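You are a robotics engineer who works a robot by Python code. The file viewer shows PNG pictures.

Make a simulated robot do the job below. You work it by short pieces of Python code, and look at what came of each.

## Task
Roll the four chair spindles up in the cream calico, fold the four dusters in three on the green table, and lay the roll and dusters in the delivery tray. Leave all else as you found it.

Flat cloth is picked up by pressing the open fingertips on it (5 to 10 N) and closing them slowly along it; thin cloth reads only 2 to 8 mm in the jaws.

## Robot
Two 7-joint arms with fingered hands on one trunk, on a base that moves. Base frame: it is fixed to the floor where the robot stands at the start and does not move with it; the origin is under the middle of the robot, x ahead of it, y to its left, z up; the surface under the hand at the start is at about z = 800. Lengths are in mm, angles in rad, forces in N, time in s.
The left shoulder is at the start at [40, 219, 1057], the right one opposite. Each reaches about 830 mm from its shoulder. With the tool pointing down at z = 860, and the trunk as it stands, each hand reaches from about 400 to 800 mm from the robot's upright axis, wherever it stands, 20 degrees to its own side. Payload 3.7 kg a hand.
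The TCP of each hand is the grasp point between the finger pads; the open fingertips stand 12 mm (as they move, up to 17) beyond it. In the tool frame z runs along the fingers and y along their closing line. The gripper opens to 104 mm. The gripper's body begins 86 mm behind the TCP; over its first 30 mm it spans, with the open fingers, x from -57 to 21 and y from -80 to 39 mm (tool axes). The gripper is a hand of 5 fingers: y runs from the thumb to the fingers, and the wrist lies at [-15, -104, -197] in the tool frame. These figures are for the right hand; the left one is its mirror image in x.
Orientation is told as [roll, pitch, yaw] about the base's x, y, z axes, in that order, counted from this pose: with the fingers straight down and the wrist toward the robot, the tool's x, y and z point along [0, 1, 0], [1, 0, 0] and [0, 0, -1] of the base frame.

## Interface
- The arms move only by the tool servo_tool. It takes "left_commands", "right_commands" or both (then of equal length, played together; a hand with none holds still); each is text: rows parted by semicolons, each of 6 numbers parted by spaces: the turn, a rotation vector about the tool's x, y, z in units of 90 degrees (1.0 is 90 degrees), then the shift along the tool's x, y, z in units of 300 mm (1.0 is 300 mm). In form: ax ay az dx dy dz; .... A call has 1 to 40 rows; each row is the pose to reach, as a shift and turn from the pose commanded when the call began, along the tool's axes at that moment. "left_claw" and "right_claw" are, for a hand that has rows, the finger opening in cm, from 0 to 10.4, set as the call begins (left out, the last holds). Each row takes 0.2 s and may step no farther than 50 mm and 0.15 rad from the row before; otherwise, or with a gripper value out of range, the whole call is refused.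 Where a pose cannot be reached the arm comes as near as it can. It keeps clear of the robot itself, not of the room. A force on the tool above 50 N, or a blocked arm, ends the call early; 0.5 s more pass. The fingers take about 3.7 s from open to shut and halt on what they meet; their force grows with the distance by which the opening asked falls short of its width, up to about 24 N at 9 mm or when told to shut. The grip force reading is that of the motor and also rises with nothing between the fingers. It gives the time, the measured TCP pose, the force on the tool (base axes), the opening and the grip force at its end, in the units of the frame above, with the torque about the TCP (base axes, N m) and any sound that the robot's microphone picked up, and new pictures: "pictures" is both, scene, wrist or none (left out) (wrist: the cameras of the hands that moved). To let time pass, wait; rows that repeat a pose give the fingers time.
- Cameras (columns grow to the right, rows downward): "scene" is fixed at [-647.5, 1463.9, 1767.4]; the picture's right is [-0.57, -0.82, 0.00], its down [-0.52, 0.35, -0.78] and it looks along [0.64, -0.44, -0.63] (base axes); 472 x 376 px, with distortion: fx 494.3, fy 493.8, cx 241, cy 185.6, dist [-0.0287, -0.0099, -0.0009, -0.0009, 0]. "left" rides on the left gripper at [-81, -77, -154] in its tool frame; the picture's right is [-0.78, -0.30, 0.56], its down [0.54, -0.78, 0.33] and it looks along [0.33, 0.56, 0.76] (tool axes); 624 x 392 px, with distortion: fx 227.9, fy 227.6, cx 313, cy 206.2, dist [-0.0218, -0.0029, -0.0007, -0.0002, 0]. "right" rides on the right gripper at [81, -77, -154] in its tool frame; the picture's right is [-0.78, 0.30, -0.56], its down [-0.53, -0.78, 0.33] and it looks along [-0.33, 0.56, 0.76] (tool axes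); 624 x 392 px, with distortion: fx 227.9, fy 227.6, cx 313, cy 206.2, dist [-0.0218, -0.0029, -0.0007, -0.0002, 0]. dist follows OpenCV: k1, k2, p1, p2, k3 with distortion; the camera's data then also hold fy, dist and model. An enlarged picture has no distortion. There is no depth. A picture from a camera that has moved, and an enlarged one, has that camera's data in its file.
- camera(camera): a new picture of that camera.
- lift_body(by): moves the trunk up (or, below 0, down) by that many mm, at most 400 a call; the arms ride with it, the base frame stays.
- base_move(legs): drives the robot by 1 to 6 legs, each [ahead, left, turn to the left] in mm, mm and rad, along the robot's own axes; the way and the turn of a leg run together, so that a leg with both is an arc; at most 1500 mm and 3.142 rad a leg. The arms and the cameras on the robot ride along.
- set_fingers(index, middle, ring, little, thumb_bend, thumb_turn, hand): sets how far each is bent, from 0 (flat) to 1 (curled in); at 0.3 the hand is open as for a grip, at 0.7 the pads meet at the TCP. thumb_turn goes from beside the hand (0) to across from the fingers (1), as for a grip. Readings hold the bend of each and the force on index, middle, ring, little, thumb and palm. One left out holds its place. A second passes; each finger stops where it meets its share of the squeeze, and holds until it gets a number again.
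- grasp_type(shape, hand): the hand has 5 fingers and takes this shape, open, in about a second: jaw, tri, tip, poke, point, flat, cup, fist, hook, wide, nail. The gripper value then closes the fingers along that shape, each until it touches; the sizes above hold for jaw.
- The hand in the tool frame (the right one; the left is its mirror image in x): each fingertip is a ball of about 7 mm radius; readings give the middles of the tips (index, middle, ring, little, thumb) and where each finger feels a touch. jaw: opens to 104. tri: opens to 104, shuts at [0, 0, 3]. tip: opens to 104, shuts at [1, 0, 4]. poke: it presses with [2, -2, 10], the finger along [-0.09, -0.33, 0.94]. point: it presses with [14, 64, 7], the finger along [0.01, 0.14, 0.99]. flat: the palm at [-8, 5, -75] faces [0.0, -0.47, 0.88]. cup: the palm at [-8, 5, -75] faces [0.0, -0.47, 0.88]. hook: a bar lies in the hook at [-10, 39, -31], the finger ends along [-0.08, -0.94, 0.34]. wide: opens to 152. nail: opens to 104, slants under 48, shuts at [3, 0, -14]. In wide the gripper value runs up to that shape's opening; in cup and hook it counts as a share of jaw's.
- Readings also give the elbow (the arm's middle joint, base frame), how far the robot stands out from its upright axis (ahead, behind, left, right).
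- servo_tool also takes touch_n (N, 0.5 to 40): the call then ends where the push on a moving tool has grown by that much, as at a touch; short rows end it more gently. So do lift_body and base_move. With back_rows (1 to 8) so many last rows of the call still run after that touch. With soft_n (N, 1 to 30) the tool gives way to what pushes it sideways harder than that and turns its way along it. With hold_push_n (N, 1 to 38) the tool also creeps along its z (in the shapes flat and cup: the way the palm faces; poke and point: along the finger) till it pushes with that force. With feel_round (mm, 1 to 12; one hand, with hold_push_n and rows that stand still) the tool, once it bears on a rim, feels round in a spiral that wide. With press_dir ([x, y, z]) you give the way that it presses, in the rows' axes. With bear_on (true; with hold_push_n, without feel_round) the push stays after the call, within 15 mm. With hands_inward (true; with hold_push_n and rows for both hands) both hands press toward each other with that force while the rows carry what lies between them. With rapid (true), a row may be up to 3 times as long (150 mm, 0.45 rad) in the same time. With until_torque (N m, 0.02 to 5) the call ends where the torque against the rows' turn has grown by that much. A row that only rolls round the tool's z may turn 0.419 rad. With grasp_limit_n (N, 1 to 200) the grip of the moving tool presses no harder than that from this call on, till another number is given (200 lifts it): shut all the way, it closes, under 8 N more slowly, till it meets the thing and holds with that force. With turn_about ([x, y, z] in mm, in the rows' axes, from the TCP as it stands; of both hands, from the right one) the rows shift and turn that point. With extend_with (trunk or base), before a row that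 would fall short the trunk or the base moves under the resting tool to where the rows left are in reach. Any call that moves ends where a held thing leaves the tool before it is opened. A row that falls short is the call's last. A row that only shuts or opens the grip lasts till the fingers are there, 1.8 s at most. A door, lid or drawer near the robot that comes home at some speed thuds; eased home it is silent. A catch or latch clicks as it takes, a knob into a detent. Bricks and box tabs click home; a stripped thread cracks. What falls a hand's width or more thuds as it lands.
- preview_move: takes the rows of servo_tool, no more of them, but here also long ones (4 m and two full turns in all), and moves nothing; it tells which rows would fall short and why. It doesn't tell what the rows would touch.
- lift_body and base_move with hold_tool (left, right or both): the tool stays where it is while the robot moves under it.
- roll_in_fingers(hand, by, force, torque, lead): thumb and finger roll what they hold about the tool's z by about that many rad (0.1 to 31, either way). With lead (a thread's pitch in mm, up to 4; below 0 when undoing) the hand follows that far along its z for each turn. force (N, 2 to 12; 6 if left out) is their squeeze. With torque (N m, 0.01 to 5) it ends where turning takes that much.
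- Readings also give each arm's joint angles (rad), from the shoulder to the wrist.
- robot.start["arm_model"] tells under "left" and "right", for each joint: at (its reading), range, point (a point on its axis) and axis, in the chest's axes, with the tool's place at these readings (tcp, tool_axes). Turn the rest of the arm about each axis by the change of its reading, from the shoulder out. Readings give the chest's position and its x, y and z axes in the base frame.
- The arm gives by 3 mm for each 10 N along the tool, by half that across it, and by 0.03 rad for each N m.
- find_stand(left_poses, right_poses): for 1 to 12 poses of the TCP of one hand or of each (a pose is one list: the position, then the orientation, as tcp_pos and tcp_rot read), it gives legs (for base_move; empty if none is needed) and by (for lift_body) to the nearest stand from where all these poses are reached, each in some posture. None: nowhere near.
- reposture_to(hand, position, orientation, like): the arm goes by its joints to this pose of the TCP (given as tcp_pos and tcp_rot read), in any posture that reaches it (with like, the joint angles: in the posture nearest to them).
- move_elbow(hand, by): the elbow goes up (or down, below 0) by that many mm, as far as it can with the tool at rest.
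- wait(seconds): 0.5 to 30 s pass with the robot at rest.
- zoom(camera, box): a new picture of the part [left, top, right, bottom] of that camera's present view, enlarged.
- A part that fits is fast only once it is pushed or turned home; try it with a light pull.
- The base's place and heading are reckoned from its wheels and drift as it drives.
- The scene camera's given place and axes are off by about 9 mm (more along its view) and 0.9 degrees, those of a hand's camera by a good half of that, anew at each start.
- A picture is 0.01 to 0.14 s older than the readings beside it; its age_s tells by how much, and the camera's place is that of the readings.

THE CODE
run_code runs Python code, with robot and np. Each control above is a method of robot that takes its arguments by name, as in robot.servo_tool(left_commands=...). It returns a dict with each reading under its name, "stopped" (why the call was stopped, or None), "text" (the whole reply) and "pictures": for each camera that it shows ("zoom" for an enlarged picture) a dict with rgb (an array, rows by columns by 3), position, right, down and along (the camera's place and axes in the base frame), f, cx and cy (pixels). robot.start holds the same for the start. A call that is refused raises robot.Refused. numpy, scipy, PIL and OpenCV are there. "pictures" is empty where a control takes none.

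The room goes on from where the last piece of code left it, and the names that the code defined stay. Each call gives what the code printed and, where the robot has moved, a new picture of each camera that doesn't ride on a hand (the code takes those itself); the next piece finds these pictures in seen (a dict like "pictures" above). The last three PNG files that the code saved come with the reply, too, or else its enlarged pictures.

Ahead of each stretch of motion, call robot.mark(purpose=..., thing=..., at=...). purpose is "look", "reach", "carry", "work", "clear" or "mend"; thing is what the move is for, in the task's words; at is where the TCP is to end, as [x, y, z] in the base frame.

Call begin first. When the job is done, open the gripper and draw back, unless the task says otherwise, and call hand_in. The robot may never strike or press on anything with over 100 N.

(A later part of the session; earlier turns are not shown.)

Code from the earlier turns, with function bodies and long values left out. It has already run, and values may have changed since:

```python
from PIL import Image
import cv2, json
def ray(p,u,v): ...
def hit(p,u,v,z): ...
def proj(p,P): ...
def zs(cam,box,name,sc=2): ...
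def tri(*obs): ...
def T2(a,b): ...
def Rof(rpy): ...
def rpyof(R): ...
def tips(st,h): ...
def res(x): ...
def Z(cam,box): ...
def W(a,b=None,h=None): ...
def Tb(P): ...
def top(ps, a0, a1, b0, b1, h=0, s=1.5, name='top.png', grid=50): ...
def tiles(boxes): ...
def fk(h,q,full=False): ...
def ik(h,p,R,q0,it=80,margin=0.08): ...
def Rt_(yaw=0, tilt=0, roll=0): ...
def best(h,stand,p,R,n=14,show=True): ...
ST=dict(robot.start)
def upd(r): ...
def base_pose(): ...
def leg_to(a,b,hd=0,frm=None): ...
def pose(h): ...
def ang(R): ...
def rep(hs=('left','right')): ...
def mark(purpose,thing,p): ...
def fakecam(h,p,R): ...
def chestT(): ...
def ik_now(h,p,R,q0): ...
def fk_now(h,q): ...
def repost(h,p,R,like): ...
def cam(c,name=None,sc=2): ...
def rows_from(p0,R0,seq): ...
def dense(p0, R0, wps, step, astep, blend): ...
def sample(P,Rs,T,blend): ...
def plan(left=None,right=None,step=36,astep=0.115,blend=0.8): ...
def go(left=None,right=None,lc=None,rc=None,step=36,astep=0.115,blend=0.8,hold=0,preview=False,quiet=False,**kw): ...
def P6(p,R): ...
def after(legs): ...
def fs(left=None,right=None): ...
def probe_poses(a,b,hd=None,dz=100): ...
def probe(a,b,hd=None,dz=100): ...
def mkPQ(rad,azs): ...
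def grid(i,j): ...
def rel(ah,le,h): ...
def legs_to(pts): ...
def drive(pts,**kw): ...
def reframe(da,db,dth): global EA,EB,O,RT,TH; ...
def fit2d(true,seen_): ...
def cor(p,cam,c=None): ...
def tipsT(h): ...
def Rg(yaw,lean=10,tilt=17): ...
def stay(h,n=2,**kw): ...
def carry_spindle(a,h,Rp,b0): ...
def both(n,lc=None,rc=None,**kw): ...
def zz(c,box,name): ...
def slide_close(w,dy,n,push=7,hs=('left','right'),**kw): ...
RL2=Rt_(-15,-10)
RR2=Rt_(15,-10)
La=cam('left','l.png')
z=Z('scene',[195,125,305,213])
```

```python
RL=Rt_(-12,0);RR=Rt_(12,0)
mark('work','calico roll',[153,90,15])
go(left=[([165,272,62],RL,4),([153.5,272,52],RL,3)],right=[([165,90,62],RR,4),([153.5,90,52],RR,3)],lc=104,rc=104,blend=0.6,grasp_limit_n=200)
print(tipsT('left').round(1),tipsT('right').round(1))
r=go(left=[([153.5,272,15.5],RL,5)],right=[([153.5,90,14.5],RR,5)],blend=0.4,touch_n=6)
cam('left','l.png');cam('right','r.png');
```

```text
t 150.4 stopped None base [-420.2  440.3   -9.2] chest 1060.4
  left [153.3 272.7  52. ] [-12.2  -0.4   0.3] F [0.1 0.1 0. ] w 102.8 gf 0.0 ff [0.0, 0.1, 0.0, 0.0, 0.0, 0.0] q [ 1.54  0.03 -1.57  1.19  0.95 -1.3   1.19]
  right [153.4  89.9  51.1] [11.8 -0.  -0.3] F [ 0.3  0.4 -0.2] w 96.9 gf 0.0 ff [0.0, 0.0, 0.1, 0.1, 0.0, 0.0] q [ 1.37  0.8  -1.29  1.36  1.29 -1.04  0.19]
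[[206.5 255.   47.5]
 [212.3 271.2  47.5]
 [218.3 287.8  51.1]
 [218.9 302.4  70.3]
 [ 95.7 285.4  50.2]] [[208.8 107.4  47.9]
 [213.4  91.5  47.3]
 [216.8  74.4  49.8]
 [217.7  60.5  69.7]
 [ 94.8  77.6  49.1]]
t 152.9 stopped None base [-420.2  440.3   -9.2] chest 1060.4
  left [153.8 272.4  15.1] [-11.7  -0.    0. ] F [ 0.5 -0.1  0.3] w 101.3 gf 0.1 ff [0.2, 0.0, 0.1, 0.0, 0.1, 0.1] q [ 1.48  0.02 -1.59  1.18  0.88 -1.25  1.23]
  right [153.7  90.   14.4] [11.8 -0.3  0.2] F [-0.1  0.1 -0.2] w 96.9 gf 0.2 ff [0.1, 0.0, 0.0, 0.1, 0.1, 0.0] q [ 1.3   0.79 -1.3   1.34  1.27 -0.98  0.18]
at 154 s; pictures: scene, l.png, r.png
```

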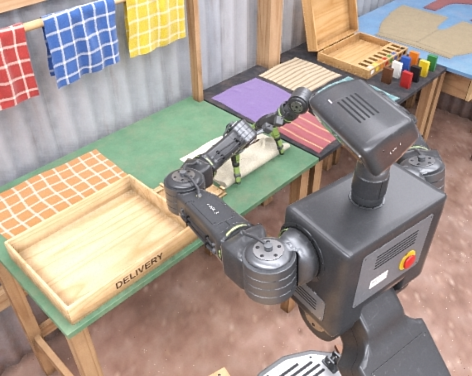

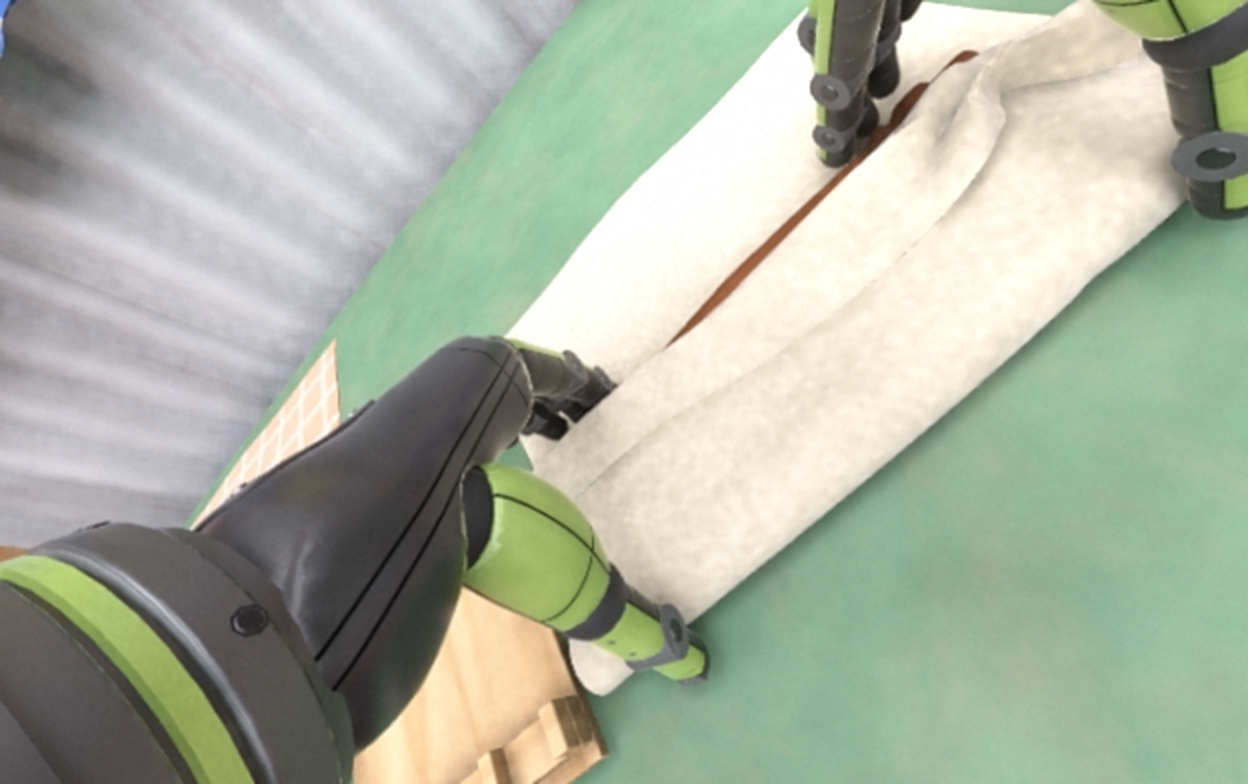

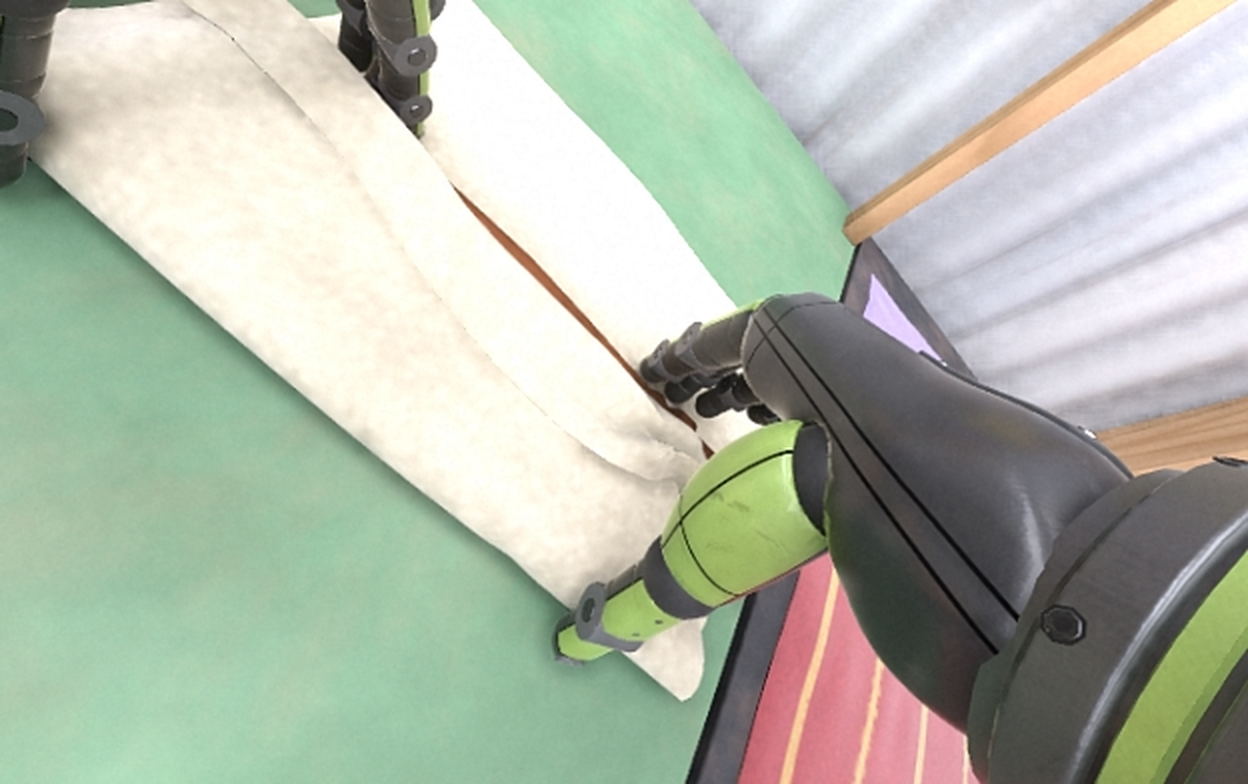

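```python
RL=Rt_(-9,0);RR=Rt_(9,0)
go(left=[([131,276,16],RL,2.6)],right=[([131,86,15],RR,2.6)],lc=44,rc=44,blend=0.4,hold=2,grasp_limit_n=20)
print(tipsT('left').round(1),tipsT('right').round(1))
cam('left','l.png');cam('right','r.png');z=Z('scene',[195,125,305,213]);Image.fromarray(z['rgb']).resize((944,752),Image.LANCZOS).save('a.png')
```

```text
t 159.0 stopped None base [-420.2  440.3   -9.2] chest 1060.4
  left [130.1 273.5  15.4] [-9.5 -0.  -0.2] F [ 0.5 -3.8  0.1] w 67.5 gf 20.2 ff [12.1, 5.4, 2.2, 0.0, 9.6, 0.0] q [ 1.47  0.04 -1.59  1.29  0.86 -1.33  1.34]
  right [130.4  88.   15.4] [ 9.8 -0.1 -0.1] F [ 0.4  4.  -0.6] w 65.0 gf 19.8 ff [11.9, 5.3, 2.1, 0.0, 4.1, 0.0] q [ 1.29  0.87 -1.3   1.47  1.21 -0.98  0.29]
[[172.5 259.1  11.8]
 [171.6 277.5  11.8]
 [170.4 294.9  15.2]
 [172.3 308.9  27.1]
 [ 90.8 279.9  12.3]] [[172.7 100.9  11.5]
 [174.9  84.2  11.4]
 [172.2  68.1  15.2]
 [175.1  52.4  28.1]
 [ 92.2  82.1  11.8]]
at 160 s; pictures: scene, l.png, r.png, a.png
```

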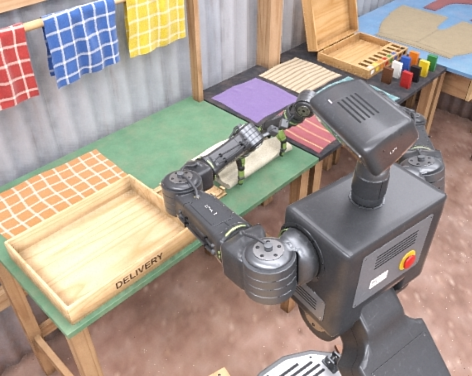

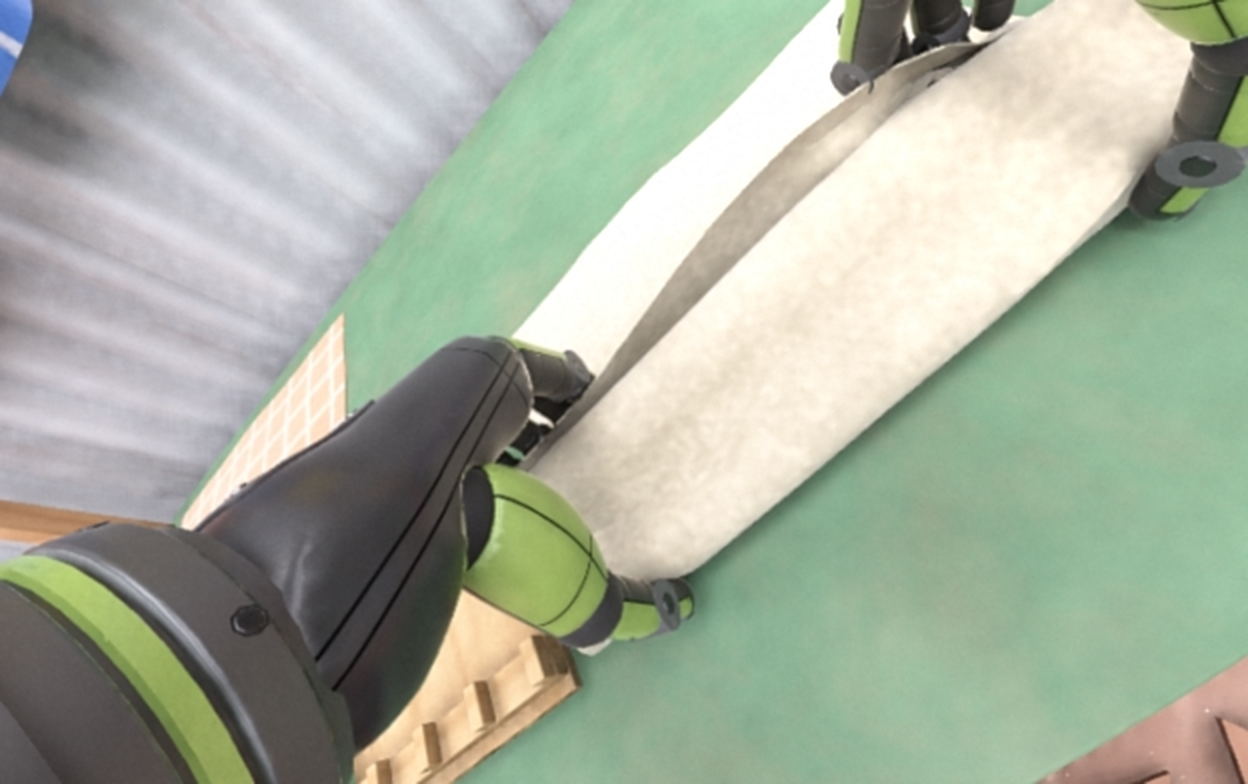

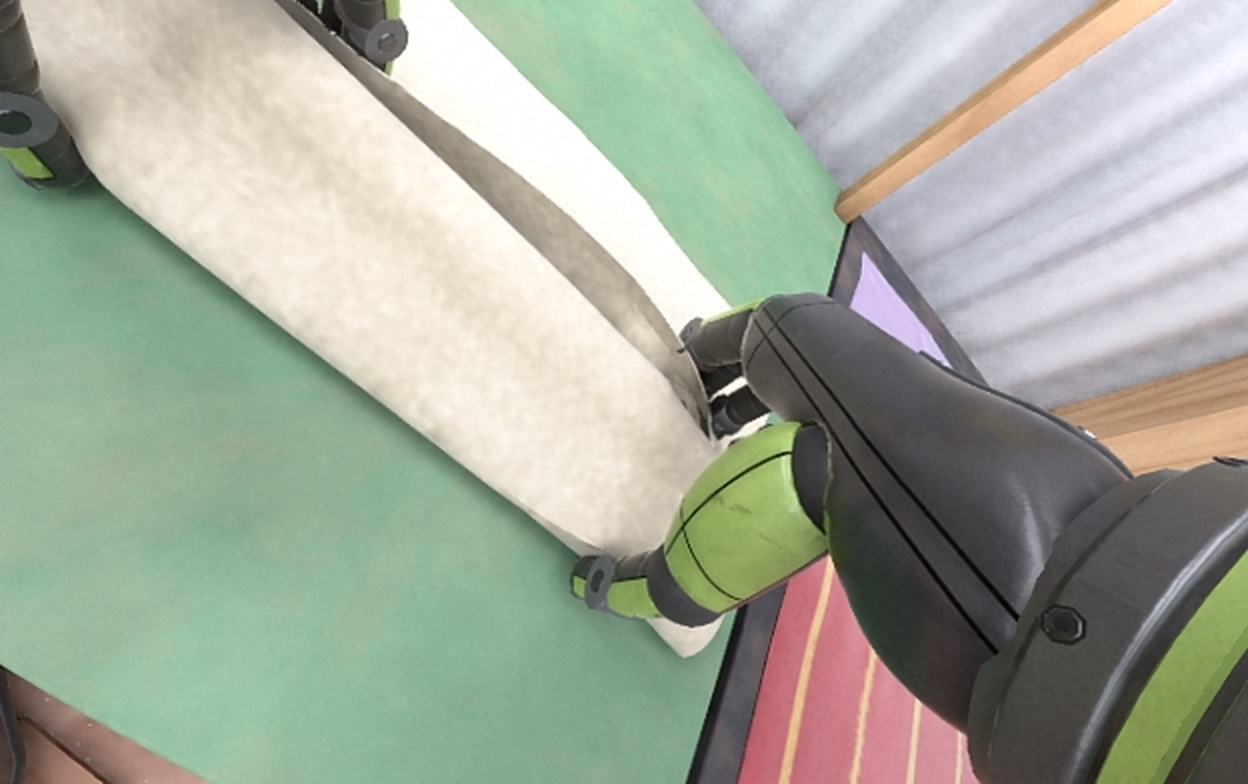

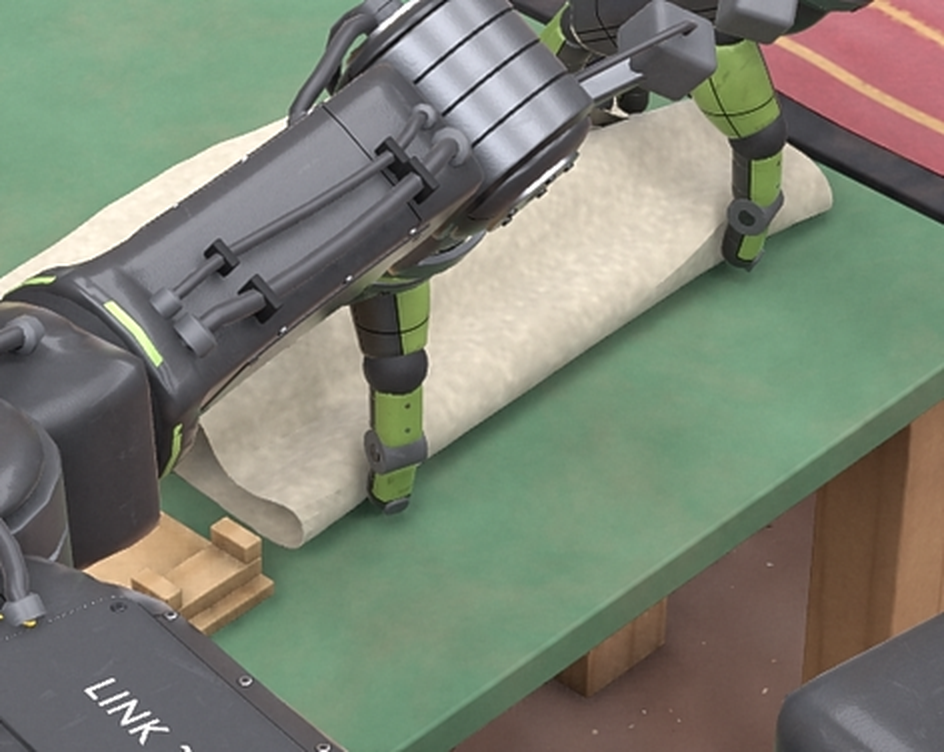

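```python
mark('work','calico roll',[148,88,30])
go(left=[([148,271,16],RL,2.6)],right=[([148,91,15.5],RR,2.6)],lc=104,rc=104,blend=0.4,hold=0)
go(left=[([148,271,34],RL,6)],right=[([148,91,34],RR,6)],blend=0.4)
La=cam('left','l.png');cam('right','r.png');z=Z('scene',[195,125,305,213]);Image.fromarray(z['rgb']).resize((944,752),Image.LANCZOS).save('a.png')
```

```text
t 162.3 stopped None base [-420.2  440.3   -9.2] chest 1060.4
  left [148.3 272.8  17. ] [-8.4  0.3  0.3] F [0.2 0.1 0.2] w 103.2 gf 0.0 ff [0.1, 0.1, 0.0, 0.0, 0.0, 0.0] q [ 1.47  0.01 -1.59  1.19  0.86 -1.31  1.3 ]
  right [147.9  88.2  15.7] [ 8.5 -0.1  0.1] F [-0.   0.4 -0.4] w 94.8 gf 0.0 ff [0.0, 0.1, 0.0, 0.0, 0.1, 0.1] q [ 1.3   0.82 -1.29  1.39  1.2  -0.99  0.29]
t 163.9 stopped None base [-420.2  440.3   -9.2] chest 1059.6
  left [148.6 271.3  33.6] [-9.  -0.  -0.1] F [0.1 0.2 0. ] w 103.2 gf 0.2 ff [0.0, 0.0, 0.0, 0.1, 0.0, 0.0] q [ 1.51  0.01 -1.58  1.2   0.91 -1.31  1.28]
  right [148.1  91.5  34.1] [9.  0.7 0. ] F [ 0.2 -0.1 -0.6] w 94.8 gf 0.1 ff [0.1, 0.1, 0.1, 0.1, 0.0, 0.1] q [ 1.32  0.82 -1.28  1.41  1.21 -1.02  0.28]
at 166 s; pictures: scene, l.png, r.png, a.png
```

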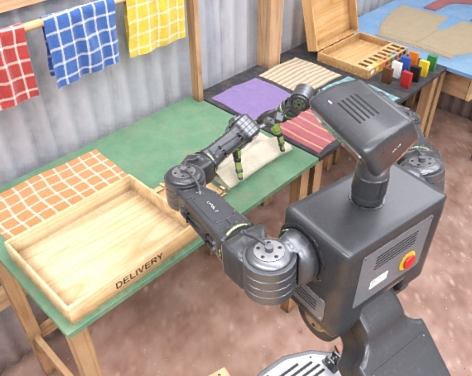

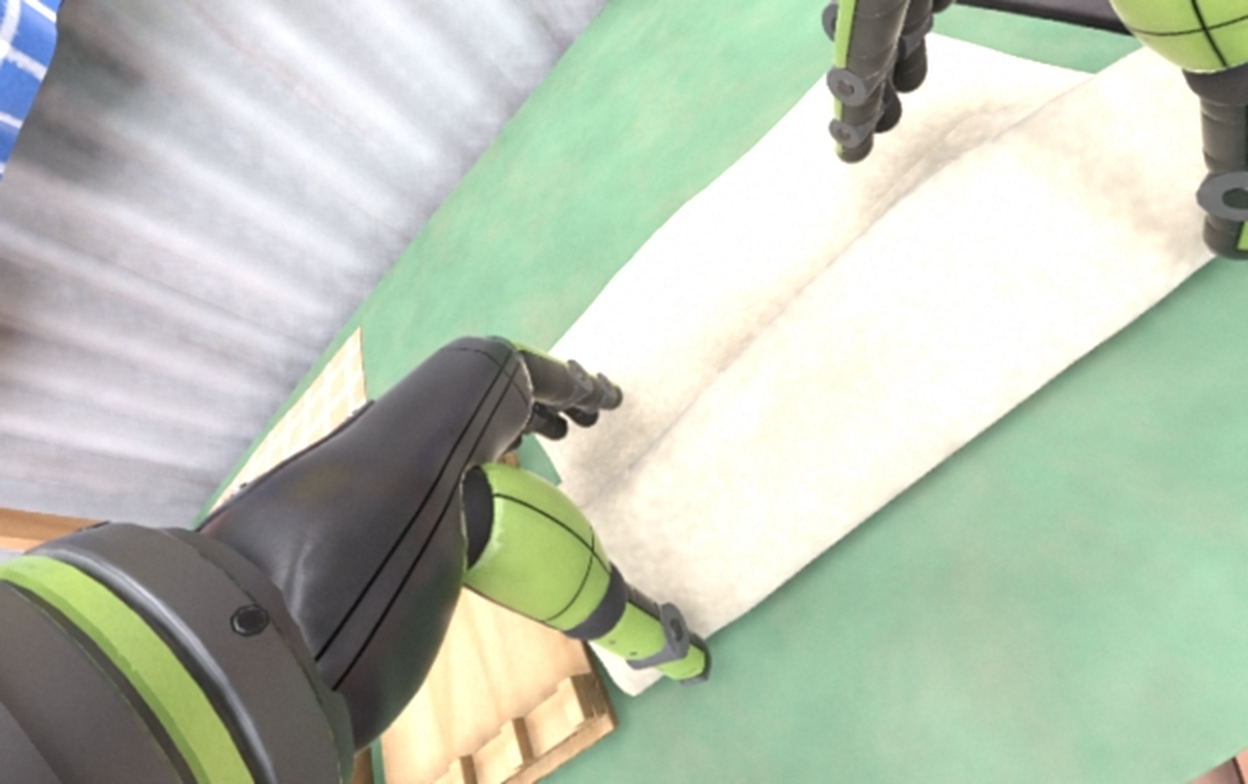

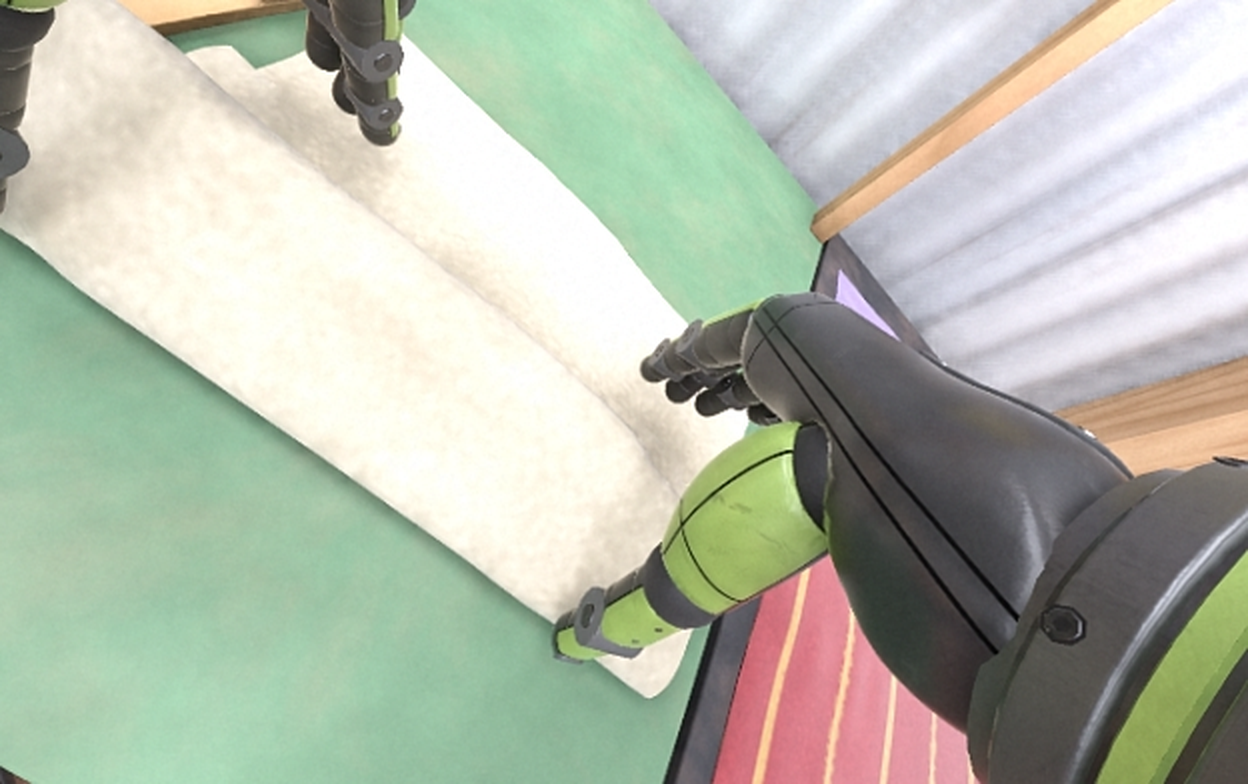

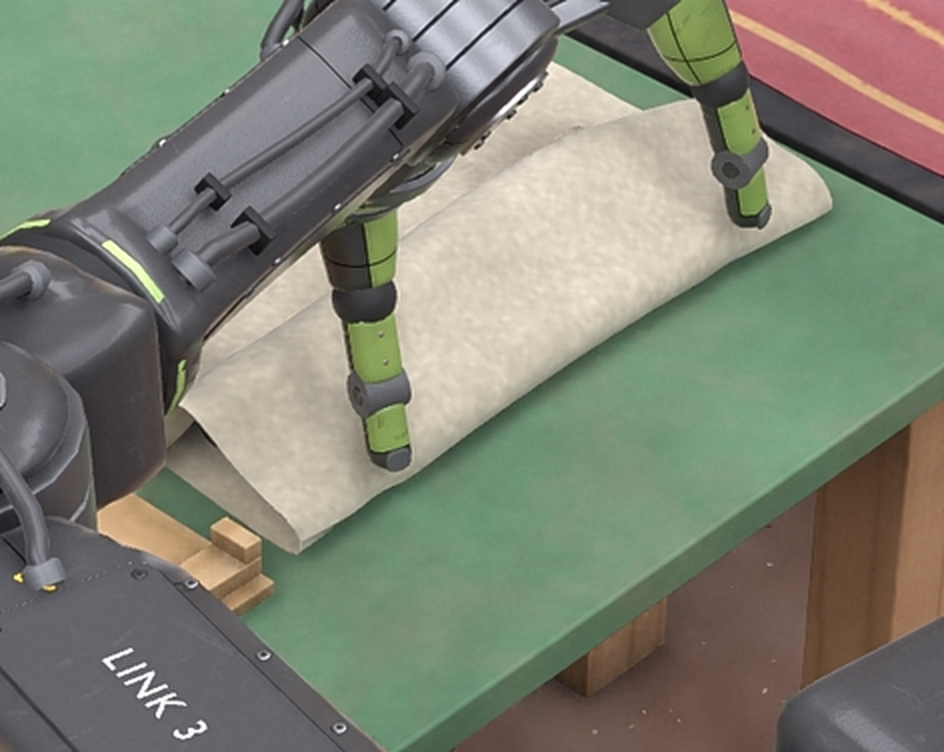

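```python
def enh(name,lo=2,hi=99.5):
    im=np.array(Image.open(name).convert('RGB'));lab=cv2.cvtColor(im,cv2.COLOR_RGB2LAB)
    lab[...,0]=cv2.createCLAHE(3.0,(4,4)).apply(lab[...,0]);Image.fromarray(cv2.cvtColor(lab,cv2.COLOR_LAB2RGB)).save(name)
z1=zz('right',[60,0,330,200],'r.png');enh('r.png')
z2=Z('left',[260,0,560,260])
top([z2,z1],60,330,0,380,3,3,'a.png',20);enh('a.png');print(Tb(z1['position']))
z3=zz('scene',[205,160,245,195],'b.png')
```

```text
[ 56.14303822 155.98934846 180.9787516 ]
at 171 s; pictures: r.png, a.png, b.png
```

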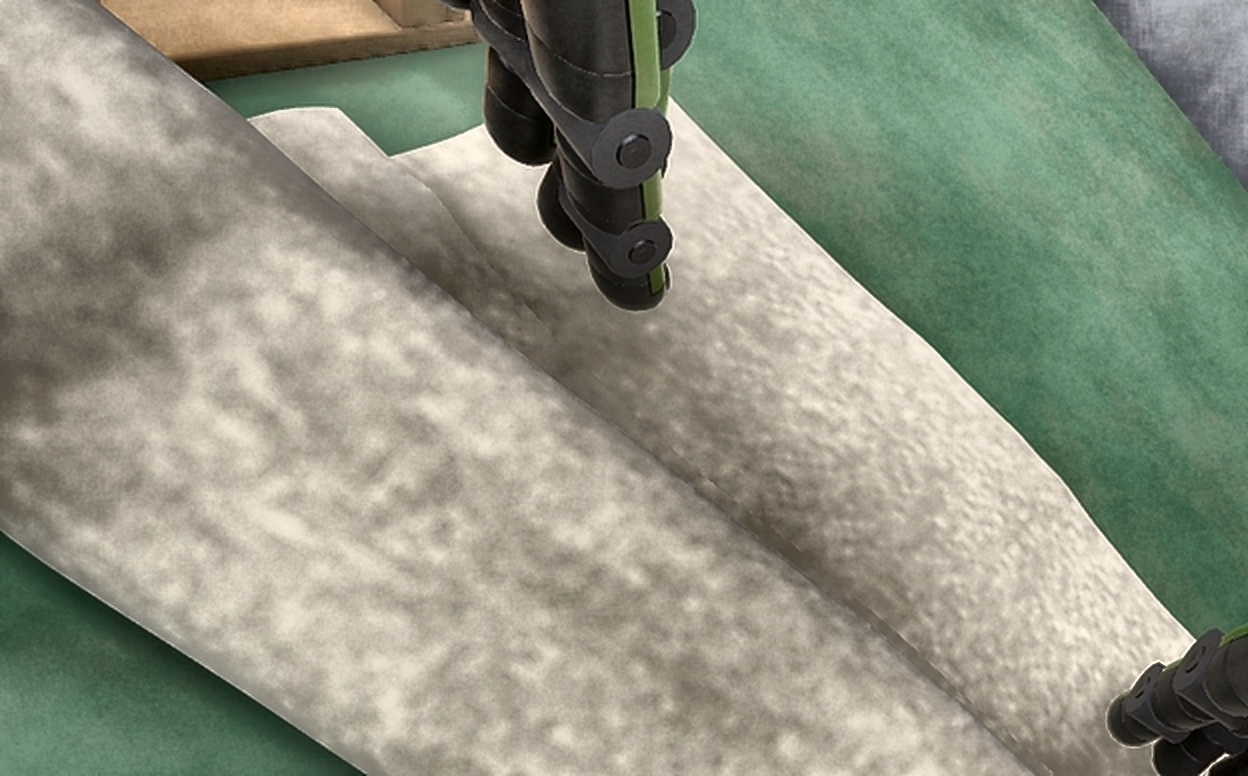

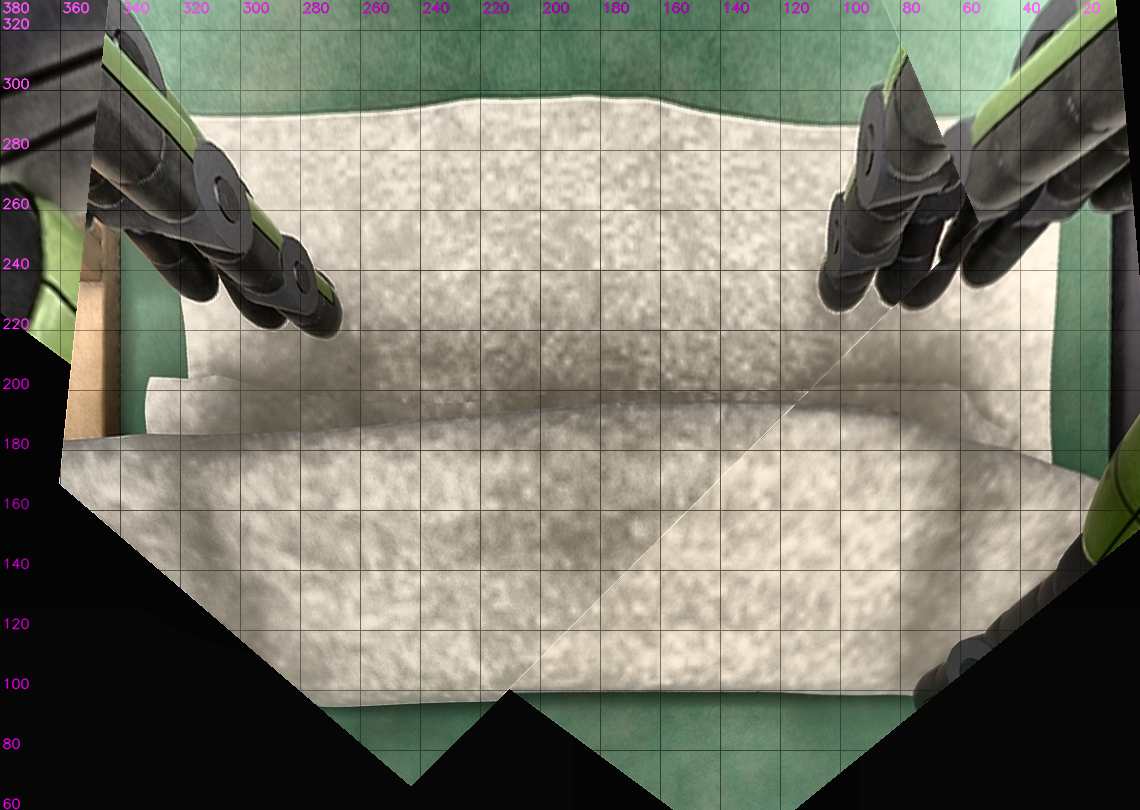

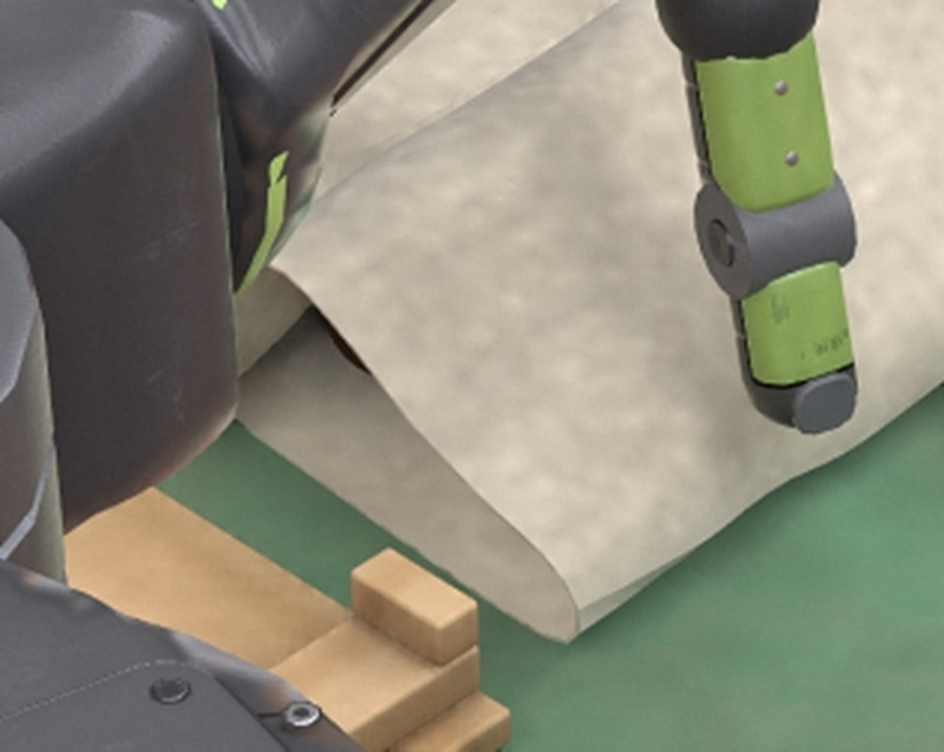

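```python
RL=Rt_(-8,3.5);RR=Rt_(8,3.5)
mark('work','calico roll',[132,88,17])
go(left=[([137,274,23],RL,3.5),([131,274,18.5],RL,2.5)],right=[([138,88,22],RR,3.5),([132,88,17.5],RR,2.5)],lc=50,rc=50,blend=0.3,hold=2,grasp_limit_n=16)
print(tipsT('left').round(1),tipsT('right').round(1))
cam('left','l.png');enh('l.png');cam('right','r.png');enh('r.png');z=Z('scene',[195,125,305,213]);Image.fromarray(z['rgb']).resize((944,752),Image.LANCZOS).save('a.png')
```

```text
t 173.5 stopped None base [-420.1  440.4   -9.2] chest 1059.9
  left [130.8 274.4  24.1] [-7.9  3.4 -0.3] F [1.3 0.7 8.6] w 62.3 gf 15.2 ff [7.1, 4.2, 1.8, 0.0, 7.4, 0.1] q [ 1.49  0.04 -1.62  1.33  0.81 -1.35  1.42]
  right [134.4  89.5  27.9] [ 8.1  4.4 -0.1] F [ 1.6 -0.2 12.7] w 56.2 gf 5.8 ff [1.3, 1.3, 0.0, 0.1, 2.2, 0.0] q [ 1.28  0.9  -1.29  1.53  1.14 -0.93  0.38]
[[168.9 264.1  22.3]
 [168.5 280.9  22.6]
 [164.2 298.6  24.4]
 [166.6 312.7  37.6]
 [ 87.7 279.2  18.7]] [[170.3 101.   26.8]
 [172.6  83.8  28. ]
 [167.9  67.1  30.3]
 [171.4  50.9  41.9]
 [ 98.9  83.3  22.7]]
at 176 s; pictures: scene, l.png, r.png, a.png
```

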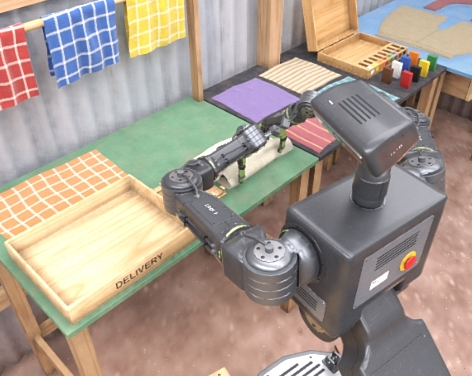

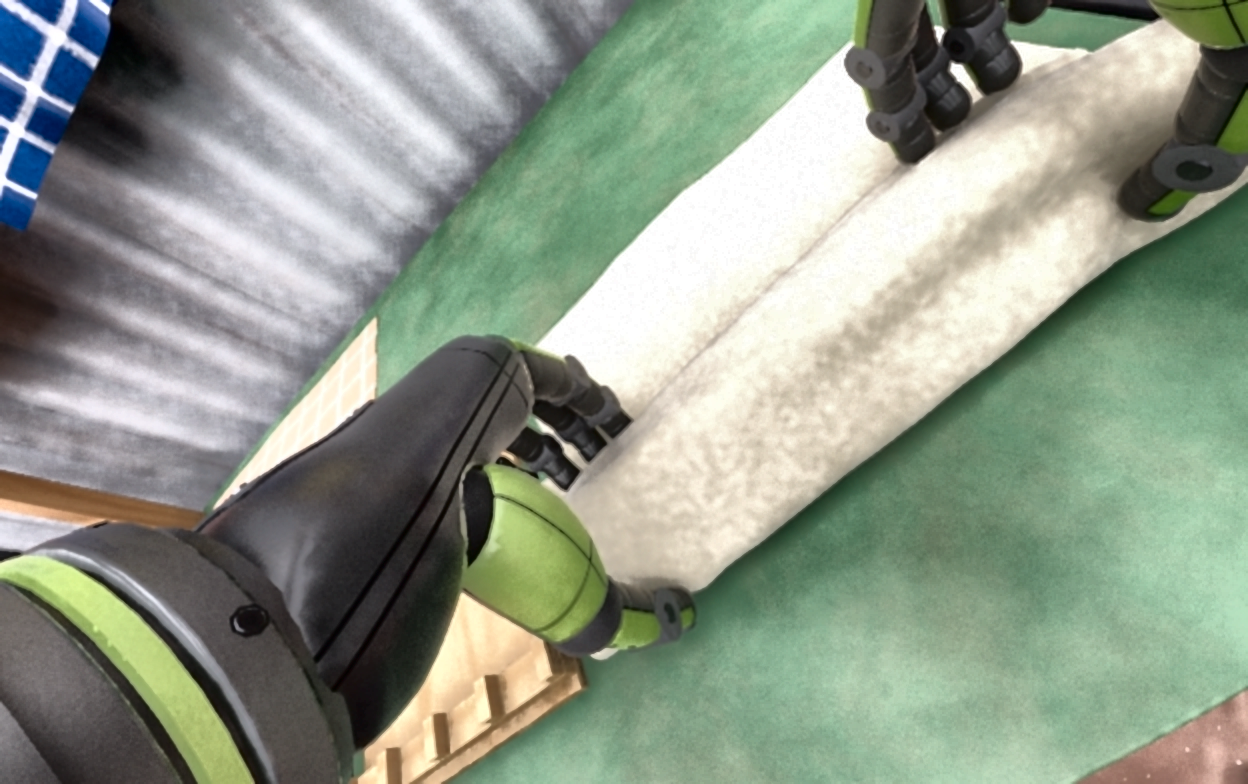

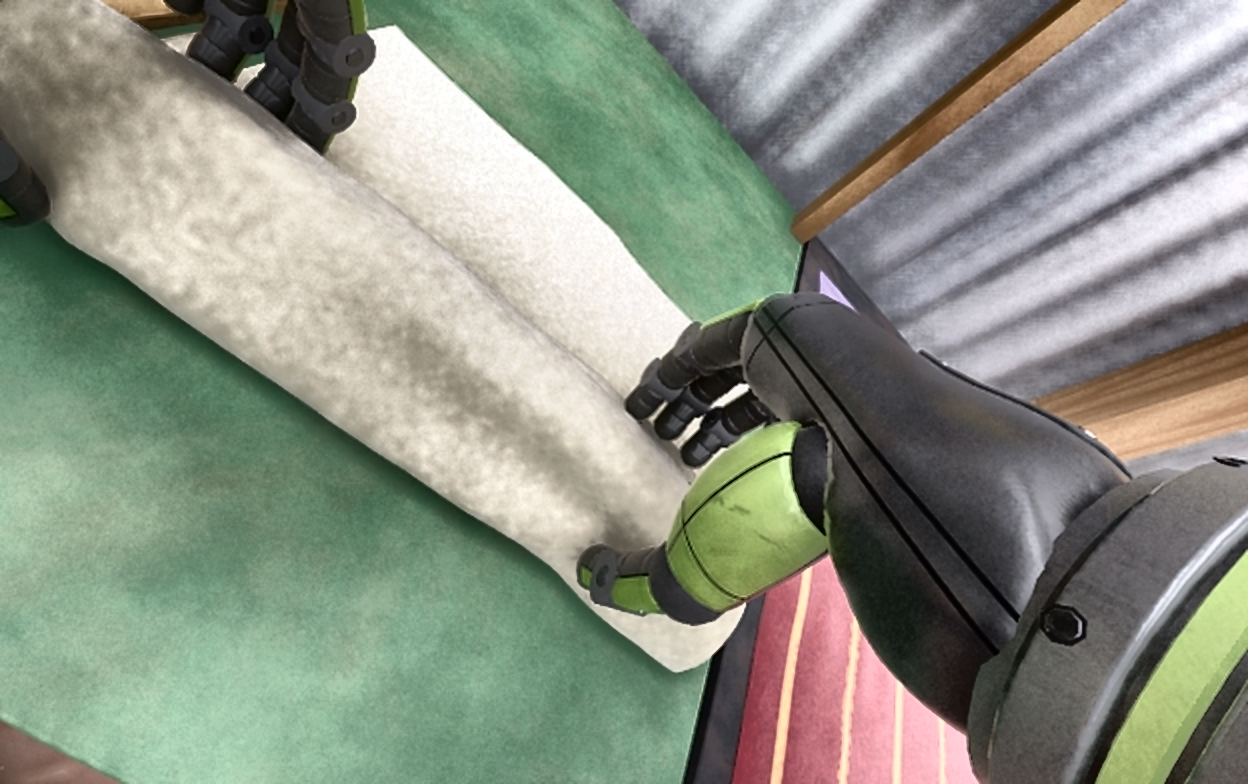

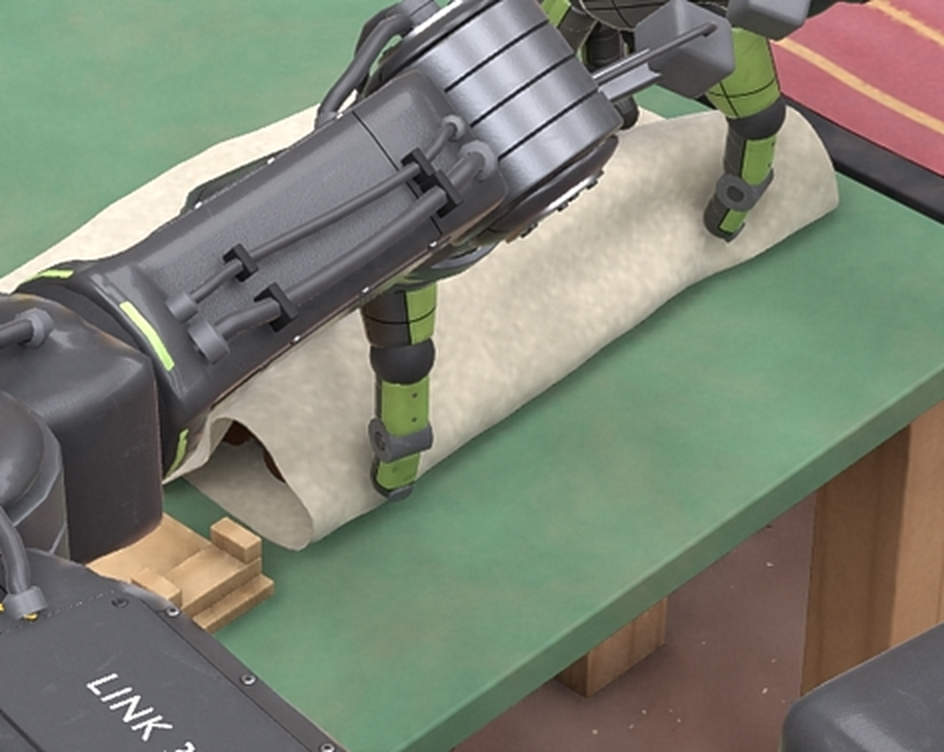

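```python
mark('mend','calico roll',[132,88,17])
both(3,lc=77,rc=77)
print(tipsT('left').round(1),tipsT('right').round(1))
if pose('left')[0][2]<21 and pose('right')[0][2]<20:
    both(5,lc=50,rc=50,grasp_limit_n=16)
print(tipsT('left').round(1),tipsT('right').round(1))
cam('left','l.png');enh('l.png');cam('right','r.png');enh('r.png');z=Z('scene',[195,125,305,213]);Image.fromarray(z['rgb']).resize((944,752),Image.LANCZOS).save('a.png')
```

```text
t 179.0 stopped None base [-420.2  440.3   -9.2] chest 1059.9
  left [133.5 274.1  29.6] [-7.6  3.8 -0.7] F [0.  0.2 0.2] w 75.6 gf 0.0 ff [0.0, 0.0, 0.0, 0.0, 0.1, 0.0] q [ 1.5   0.05 -1.61  1.34  0.8  -1.35  1.42]
  right [137.7  88.6  34.2] [ 7.9  3.3 -0.1] F [ 0.4  0.2 -0.2] w 76.4 gf 0.1 ff [0.1, 0.0, 0.0, 0.0, 0.0, 0.1] q [ 1.3   0.88 -1.29  1.51  1.17 -0.96  0.36]
[[178.6 261.6  28.2]
 [180.5 278.6  28.2]
 [182.5 295.5  32.6]
 [183.5 311.   45.4]
 [ 89.2 280.1  23.9]] [[183.2 100.2  32.8]
 [185.6  83.9  32.9]
 [186.8  67.1  37.1]
 [188.9  52.5  51.2]
 [ 91.8  82.1  28.5]]
[[178.6 261.6  28.2]
 [180.5 278.6  28.2]
 [182.5 295.5  32.6]
 [183.5 311.   45.4]
 [ 89.2 280.1  23.9]] [[183.2 100.2  32.8]
 [185.6  83.9  32.9]
 [186.8  67.1  37.1]
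 [188.9  52.5  51.2]
 [ 91.8  82.1  28.5]]
at 179 s; pictures: scene, l.png, r.png, a.png
```

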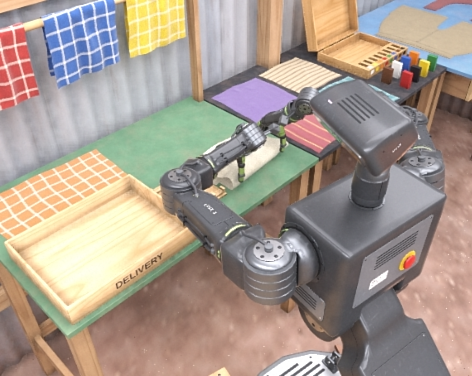

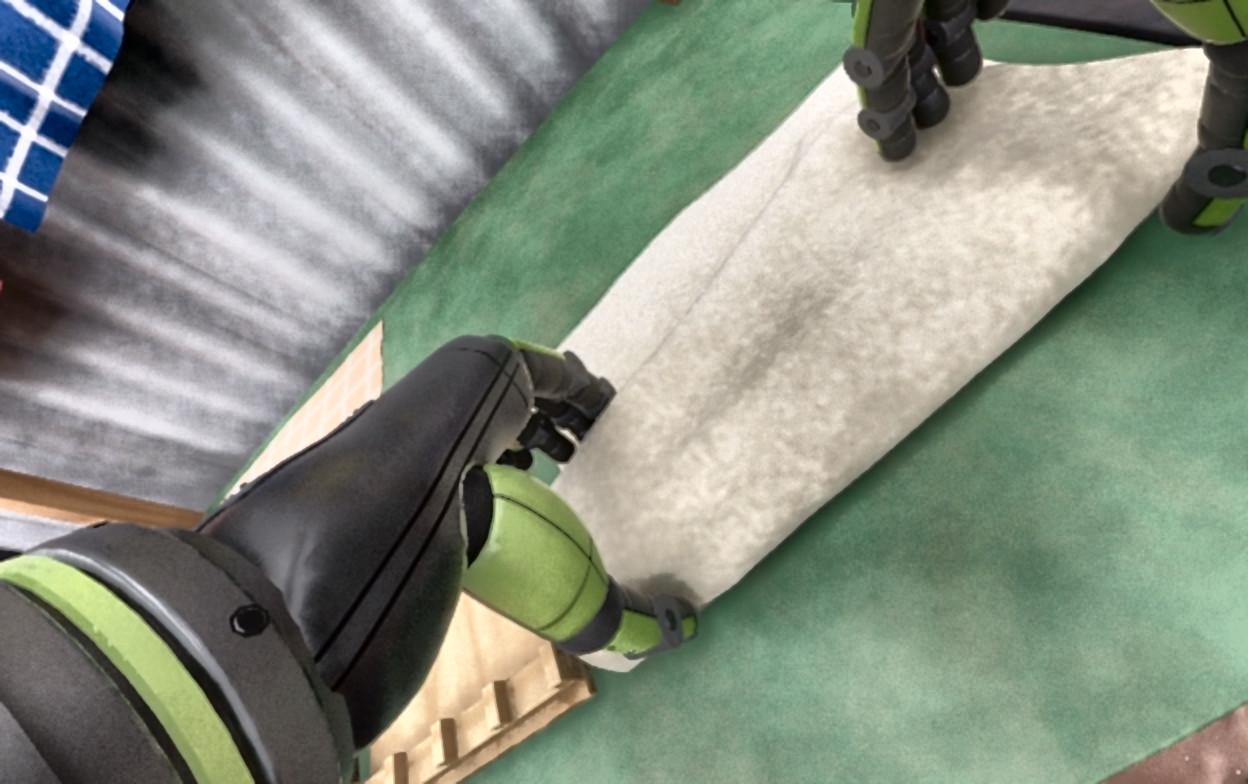

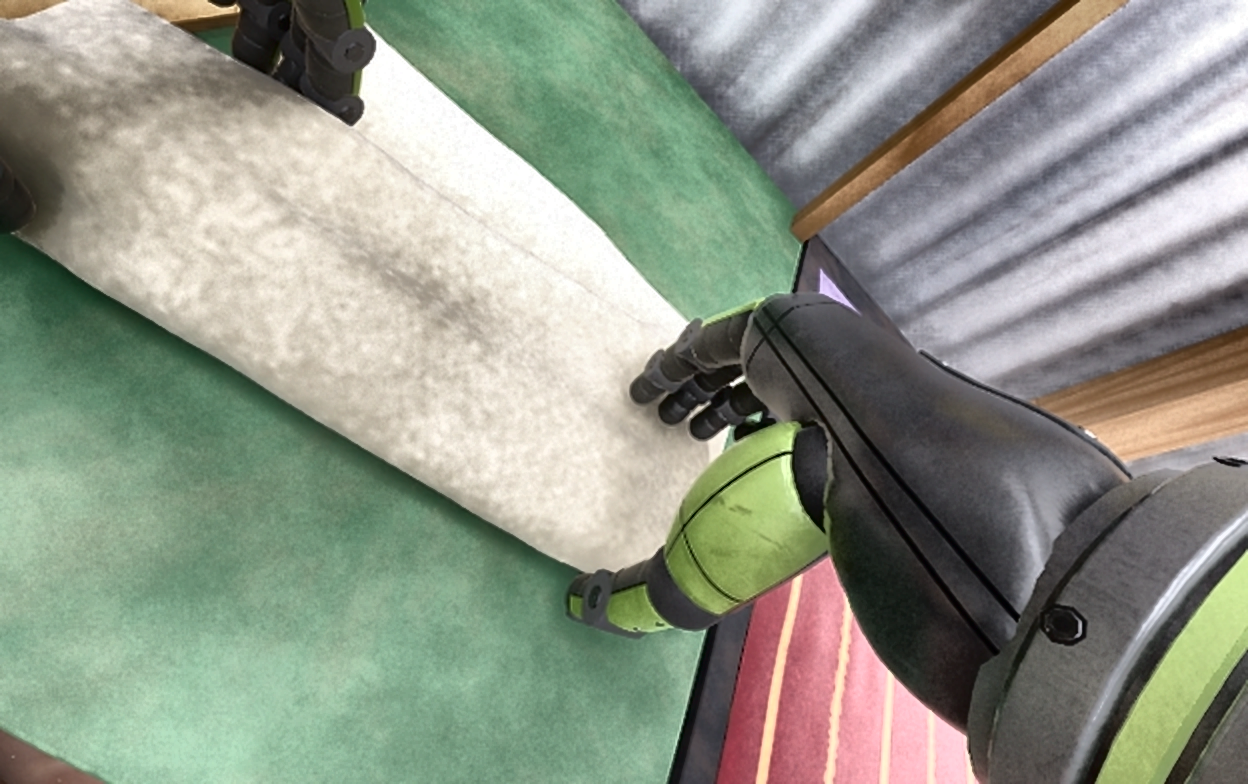

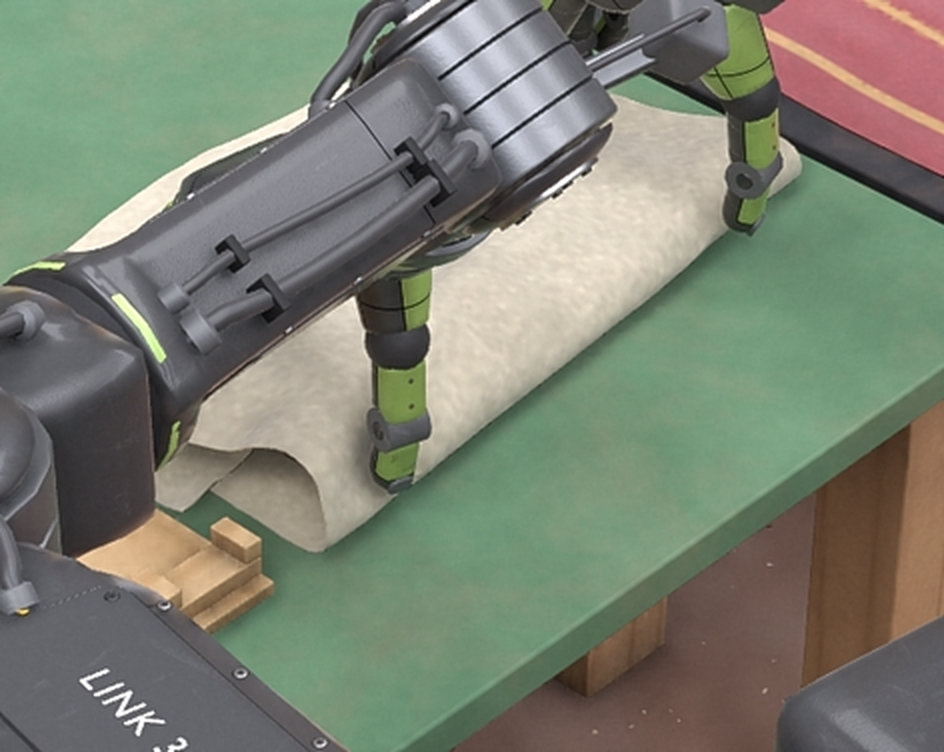

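```python
print(r['text'][-200:]);print(ST['text'][-300:])
z1=Z('right',[0,0,400,330]);z2=Z('left',[224,0,624,330])
top([z1],60,330,0,380,3,3,'a.png',20);enh('a.png');top([z2],60,330,0,380,3,3,'b.png',20);enh('b.png');print(Tb(z1['position']),Tb(z2['position']))
```

```text
56.1, 0.028]
stands out: [710.0, 400.0, 280.0, 500.0]
chest position: [-199.9, 855.4, 1060.4]
chest axes: [[0.9996, 0.0273, -0.0007], [-0.0273, 0.9996, 0.0002], [0.0007, -0.0002, 1.0]]
stops so far: 3
runk travel left (down, up): [-298.0, 174.0]
robot x, y, heading: [-198.4, 856.1, 0.028]
stands out: [680.0, 400.0, 280.0, 520.0]
chest position: [-200.6, 855.6, 1059.9]
chest axes: [[0.9996, 0.0274, -0.0004], [-0.0274, 0.9996, -0.0001], [0.0004, 0.0001, 1.0]]
heard: thud, thud, thud
stops so far: 3
[ 39.9027403  154.11723987 177.18441259] [ 37.24364737 206.80078241 178.61670628]
at 179 s; pictures: a.png, b.png
```

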